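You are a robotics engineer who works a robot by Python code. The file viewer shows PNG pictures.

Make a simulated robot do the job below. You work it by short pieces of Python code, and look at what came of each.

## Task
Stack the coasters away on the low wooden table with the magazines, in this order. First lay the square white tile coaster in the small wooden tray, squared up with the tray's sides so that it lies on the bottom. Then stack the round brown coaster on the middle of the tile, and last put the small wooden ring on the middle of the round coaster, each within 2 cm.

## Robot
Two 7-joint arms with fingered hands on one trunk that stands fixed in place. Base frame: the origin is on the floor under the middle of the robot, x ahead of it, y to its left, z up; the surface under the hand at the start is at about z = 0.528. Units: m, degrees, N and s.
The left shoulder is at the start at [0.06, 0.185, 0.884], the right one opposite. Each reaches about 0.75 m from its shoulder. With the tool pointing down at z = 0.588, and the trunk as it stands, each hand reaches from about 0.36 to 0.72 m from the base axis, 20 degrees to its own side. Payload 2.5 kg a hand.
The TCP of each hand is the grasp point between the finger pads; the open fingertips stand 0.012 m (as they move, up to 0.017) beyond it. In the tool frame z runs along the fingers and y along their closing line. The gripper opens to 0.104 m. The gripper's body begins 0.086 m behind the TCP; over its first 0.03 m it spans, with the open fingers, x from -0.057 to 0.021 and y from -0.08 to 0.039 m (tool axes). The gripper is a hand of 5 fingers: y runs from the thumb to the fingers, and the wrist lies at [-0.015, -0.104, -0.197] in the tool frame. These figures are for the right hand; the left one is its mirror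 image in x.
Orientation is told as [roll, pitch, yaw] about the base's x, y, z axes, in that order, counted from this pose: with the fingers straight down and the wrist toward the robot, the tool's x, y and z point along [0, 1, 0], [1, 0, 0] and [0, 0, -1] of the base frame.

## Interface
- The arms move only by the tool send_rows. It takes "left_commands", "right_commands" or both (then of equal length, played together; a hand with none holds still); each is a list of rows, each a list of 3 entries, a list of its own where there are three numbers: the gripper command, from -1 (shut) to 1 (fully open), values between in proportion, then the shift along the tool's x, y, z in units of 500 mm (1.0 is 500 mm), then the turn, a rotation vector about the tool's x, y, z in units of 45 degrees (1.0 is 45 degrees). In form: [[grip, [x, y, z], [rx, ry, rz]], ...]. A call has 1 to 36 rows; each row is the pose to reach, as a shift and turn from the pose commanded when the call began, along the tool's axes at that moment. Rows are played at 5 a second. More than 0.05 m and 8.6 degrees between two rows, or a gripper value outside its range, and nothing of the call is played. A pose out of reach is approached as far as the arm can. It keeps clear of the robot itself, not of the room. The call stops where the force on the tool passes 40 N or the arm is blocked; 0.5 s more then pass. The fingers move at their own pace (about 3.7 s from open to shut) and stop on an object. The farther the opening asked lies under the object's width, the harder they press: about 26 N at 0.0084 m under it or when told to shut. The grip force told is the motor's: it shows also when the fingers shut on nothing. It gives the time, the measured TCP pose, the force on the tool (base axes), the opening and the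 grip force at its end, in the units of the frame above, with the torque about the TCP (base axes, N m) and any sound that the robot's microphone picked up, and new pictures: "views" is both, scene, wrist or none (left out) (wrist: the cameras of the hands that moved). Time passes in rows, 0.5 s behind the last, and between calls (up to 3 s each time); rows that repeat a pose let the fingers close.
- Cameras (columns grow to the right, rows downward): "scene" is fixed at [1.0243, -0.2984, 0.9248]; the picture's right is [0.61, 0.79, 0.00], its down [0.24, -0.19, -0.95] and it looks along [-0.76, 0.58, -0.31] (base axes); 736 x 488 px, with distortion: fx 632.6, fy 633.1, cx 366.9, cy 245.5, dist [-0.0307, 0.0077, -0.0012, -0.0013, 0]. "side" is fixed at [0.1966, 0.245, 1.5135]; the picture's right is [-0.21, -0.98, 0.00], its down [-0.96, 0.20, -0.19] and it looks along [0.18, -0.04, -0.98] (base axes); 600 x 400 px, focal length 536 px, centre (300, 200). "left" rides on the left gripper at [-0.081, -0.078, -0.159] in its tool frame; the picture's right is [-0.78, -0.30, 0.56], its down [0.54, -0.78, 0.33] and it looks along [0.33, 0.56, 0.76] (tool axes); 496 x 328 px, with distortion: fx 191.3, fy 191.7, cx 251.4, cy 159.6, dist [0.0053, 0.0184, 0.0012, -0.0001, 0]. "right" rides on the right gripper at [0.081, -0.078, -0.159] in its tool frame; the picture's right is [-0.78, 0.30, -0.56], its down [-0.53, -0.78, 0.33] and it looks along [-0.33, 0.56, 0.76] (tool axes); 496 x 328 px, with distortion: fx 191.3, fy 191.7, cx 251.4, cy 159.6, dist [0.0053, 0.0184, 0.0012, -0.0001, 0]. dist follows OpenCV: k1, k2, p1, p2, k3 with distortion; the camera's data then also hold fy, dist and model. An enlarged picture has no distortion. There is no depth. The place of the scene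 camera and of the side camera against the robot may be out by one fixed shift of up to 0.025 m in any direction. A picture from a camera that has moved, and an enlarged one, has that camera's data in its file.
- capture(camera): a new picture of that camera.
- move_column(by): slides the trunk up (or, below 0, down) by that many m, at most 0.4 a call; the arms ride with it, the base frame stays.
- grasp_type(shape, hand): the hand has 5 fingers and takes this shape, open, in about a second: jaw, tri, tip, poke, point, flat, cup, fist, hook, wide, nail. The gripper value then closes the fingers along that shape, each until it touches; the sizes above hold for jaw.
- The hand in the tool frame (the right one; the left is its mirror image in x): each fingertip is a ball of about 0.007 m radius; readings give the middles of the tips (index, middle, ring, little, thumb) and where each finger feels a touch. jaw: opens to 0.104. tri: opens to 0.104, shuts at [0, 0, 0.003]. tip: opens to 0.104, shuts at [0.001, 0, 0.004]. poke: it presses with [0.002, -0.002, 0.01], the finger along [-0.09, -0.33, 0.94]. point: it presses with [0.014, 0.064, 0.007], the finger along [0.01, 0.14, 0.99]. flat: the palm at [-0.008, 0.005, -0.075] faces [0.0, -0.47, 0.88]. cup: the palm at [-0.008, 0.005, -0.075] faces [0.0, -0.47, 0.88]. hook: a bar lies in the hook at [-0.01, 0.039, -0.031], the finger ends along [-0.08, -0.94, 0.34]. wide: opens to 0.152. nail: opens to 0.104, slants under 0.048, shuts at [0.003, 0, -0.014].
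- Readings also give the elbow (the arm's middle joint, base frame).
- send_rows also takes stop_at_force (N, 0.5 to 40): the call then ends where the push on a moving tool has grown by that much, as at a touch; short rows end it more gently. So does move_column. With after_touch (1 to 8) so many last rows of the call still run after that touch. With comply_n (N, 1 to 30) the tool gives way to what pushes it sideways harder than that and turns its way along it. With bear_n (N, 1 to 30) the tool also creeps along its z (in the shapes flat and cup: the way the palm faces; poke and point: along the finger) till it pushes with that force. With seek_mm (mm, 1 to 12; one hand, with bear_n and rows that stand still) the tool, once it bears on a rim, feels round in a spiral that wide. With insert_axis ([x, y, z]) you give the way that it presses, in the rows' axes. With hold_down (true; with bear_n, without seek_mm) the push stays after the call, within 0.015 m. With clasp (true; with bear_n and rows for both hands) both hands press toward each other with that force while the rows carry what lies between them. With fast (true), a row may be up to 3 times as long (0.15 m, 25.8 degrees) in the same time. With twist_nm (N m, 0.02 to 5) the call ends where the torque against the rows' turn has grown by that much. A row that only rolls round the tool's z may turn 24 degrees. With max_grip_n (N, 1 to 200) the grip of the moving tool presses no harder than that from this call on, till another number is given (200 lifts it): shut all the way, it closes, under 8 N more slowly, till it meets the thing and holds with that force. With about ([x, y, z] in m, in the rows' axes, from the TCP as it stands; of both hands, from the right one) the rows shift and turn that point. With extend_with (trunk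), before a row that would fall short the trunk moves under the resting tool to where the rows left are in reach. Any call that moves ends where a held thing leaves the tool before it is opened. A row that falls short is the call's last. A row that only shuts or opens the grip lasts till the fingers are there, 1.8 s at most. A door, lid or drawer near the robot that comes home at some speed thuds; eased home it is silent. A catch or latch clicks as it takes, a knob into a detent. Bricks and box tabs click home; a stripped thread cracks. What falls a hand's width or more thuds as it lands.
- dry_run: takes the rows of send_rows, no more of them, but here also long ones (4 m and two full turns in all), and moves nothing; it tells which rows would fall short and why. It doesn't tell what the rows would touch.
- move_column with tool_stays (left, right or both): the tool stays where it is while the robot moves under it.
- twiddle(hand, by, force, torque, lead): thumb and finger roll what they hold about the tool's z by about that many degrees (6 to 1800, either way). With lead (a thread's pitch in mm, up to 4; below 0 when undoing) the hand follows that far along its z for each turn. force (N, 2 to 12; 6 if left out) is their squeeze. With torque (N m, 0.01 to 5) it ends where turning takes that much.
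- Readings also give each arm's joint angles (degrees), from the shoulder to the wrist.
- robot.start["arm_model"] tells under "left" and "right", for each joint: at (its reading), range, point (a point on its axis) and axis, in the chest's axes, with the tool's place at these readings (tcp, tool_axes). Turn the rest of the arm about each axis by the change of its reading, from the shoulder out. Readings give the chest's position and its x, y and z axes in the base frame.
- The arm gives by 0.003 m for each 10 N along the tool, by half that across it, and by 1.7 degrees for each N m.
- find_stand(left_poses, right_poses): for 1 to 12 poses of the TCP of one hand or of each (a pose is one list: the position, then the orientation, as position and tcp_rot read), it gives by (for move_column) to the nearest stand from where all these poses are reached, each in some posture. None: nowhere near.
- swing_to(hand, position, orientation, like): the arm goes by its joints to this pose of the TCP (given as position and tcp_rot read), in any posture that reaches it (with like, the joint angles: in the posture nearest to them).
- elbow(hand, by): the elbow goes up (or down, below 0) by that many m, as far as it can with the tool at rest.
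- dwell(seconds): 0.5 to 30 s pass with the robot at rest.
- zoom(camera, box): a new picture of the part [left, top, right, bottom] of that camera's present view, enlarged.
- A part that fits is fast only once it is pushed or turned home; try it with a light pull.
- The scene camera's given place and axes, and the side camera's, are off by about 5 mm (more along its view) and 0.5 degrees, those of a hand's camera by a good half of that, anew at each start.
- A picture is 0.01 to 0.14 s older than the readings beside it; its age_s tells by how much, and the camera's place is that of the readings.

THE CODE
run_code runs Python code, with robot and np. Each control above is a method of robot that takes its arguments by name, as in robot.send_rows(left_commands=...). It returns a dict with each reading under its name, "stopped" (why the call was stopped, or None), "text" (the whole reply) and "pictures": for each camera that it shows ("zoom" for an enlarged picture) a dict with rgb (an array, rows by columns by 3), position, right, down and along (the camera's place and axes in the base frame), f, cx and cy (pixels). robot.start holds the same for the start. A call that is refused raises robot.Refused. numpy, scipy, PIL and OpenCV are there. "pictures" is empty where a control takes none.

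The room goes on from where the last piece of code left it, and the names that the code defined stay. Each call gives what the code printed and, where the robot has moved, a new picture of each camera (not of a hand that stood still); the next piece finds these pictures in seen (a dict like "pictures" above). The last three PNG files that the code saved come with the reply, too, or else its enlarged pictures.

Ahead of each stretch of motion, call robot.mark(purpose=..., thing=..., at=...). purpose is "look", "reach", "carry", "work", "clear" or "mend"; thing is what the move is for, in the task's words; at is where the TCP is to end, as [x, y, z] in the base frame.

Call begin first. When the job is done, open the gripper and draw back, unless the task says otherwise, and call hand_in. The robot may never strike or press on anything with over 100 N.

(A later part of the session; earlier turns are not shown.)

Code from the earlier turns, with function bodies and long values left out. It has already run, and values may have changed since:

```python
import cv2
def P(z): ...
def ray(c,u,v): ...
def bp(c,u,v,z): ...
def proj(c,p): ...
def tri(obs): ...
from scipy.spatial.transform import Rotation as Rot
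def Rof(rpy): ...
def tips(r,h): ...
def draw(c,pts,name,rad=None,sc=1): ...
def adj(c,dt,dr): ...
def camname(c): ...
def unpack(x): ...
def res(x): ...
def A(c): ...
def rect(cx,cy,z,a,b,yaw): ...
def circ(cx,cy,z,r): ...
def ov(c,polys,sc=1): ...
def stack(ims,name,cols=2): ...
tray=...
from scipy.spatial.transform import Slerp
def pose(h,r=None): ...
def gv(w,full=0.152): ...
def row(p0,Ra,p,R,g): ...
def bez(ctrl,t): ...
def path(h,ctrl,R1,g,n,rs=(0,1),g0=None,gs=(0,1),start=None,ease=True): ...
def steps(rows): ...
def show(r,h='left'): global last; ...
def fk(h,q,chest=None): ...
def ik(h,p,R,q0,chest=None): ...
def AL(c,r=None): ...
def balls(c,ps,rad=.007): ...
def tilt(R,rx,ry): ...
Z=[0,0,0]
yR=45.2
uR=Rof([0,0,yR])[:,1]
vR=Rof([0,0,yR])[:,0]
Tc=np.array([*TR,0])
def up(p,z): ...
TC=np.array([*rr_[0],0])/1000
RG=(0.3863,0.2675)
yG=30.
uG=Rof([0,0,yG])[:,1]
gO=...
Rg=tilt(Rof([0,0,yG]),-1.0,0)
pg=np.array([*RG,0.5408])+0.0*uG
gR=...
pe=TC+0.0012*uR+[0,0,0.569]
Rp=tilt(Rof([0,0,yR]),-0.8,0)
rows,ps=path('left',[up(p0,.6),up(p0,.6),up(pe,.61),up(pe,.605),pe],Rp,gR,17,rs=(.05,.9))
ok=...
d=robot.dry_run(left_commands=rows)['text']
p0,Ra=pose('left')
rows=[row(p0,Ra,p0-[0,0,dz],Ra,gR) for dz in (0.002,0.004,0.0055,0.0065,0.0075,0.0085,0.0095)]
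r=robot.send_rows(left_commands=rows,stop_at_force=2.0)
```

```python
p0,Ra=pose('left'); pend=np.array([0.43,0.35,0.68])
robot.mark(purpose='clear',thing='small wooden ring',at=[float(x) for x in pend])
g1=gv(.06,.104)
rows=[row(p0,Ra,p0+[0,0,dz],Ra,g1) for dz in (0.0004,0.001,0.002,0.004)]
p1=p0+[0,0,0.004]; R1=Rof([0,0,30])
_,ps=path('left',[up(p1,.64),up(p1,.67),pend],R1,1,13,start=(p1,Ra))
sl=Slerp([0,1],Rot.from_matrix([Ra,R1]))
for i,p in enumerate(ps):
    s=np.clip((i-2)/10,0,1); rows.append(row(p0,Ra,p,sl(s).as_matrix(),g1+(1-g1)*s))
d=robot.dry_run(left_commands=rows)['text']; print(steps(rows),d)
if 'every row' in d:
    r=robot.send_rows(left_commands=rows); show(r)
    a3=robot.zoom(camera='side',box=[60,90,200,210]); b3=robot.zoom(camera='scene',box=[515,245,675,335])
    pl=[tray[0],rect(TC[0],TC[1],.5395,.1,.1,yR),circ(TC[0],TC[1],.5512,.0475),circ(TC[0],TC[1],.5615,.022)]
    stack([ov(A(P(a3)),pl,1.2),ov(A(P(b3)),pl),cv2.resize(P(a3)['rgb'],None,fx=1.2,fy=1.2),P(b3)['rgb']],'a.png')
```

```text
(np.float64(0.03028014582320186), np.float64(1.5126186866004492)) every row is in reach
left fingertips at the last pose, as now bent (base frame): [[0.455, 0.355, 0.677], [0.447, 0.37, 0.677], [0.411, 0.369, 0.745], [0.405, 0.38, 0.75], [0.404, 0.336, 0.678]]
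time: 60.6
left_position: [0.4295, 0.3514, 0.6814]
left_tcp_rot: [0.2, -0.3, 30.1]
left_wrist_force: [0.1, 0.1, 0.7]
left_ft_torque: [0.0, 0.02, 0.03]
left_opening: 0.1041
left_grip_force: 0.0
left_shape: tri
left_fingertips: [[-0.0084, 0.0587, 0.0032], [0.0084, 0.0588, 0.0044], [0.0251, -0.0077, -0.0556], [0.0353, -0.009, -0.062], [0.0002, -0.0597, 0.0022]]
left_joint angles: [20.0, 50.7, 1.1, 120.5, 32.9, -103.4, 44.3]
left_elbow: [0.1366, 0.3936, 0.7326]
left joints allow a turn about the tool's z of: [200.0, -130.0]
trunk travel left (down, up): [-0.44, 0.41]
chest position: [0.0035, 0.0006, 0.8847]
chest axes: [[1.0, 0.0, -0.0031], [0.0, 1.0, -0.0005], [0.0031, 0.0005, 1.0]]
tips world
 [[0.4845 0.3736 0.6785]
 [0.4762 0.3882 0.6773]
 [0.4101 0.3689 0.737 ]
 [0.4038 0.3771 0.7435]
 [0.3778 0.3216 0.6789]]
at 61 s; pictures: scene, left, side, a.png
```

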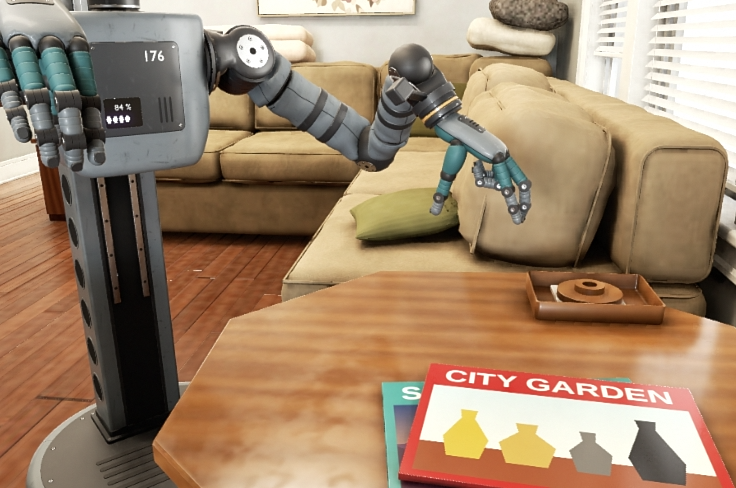

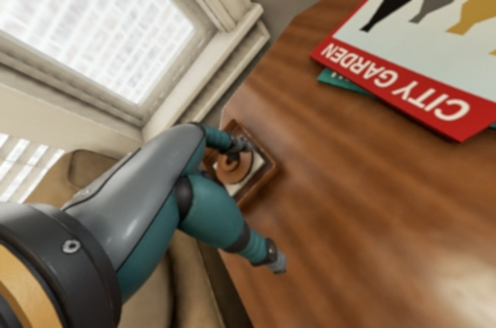

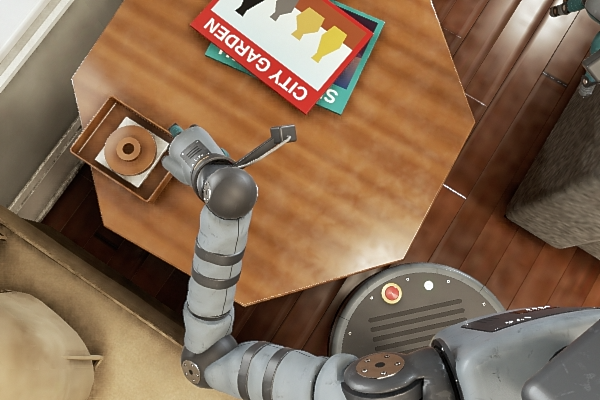

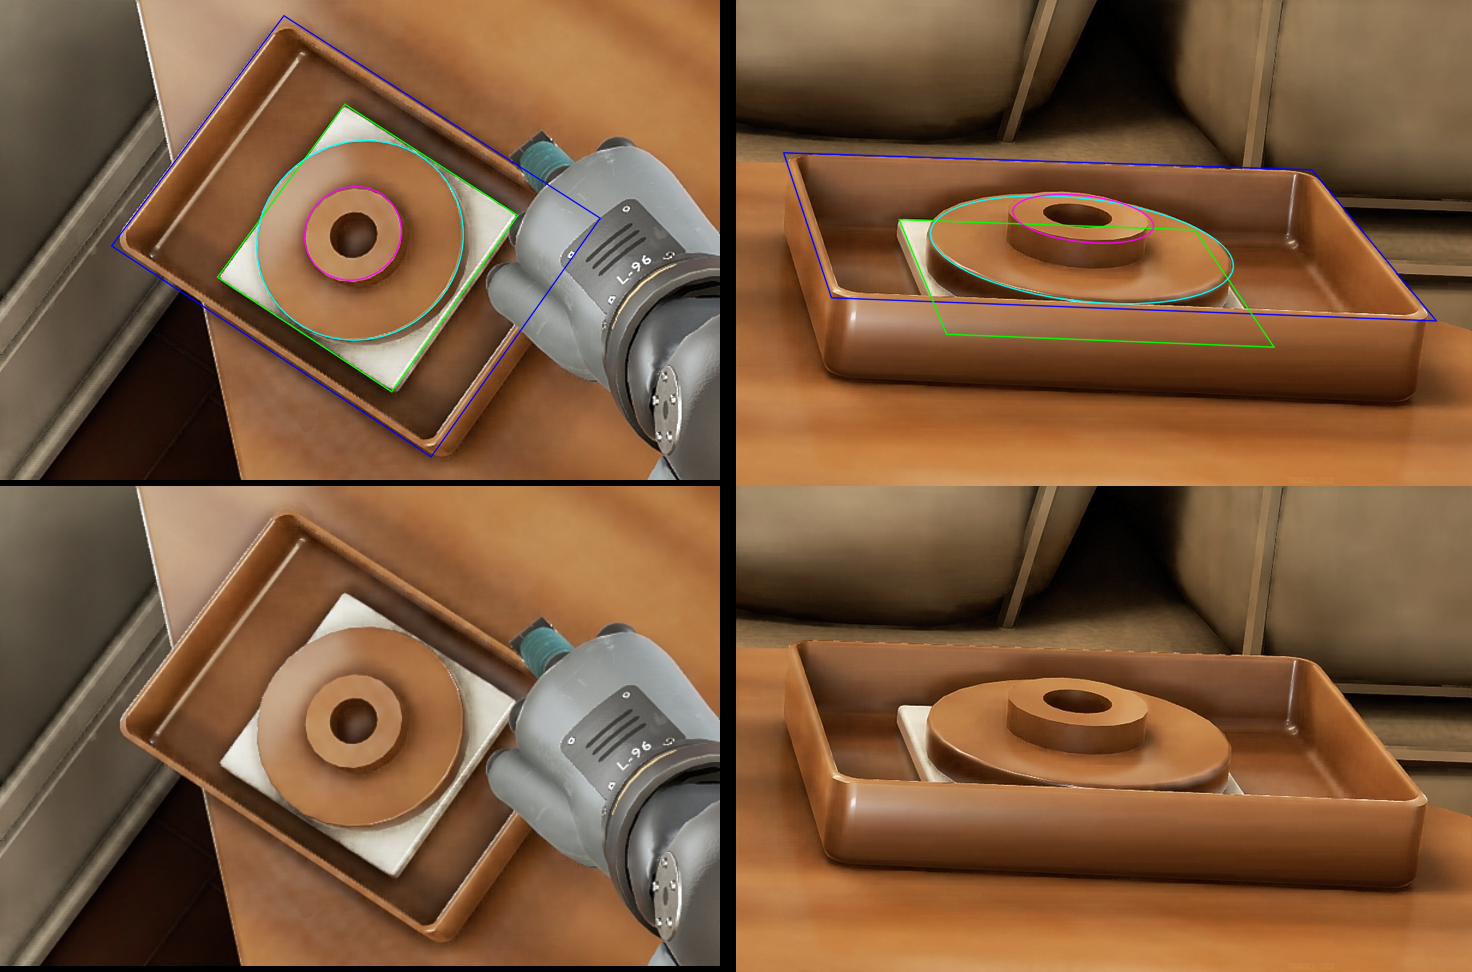

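Request:
hand_in()

```text
Handed in.
```

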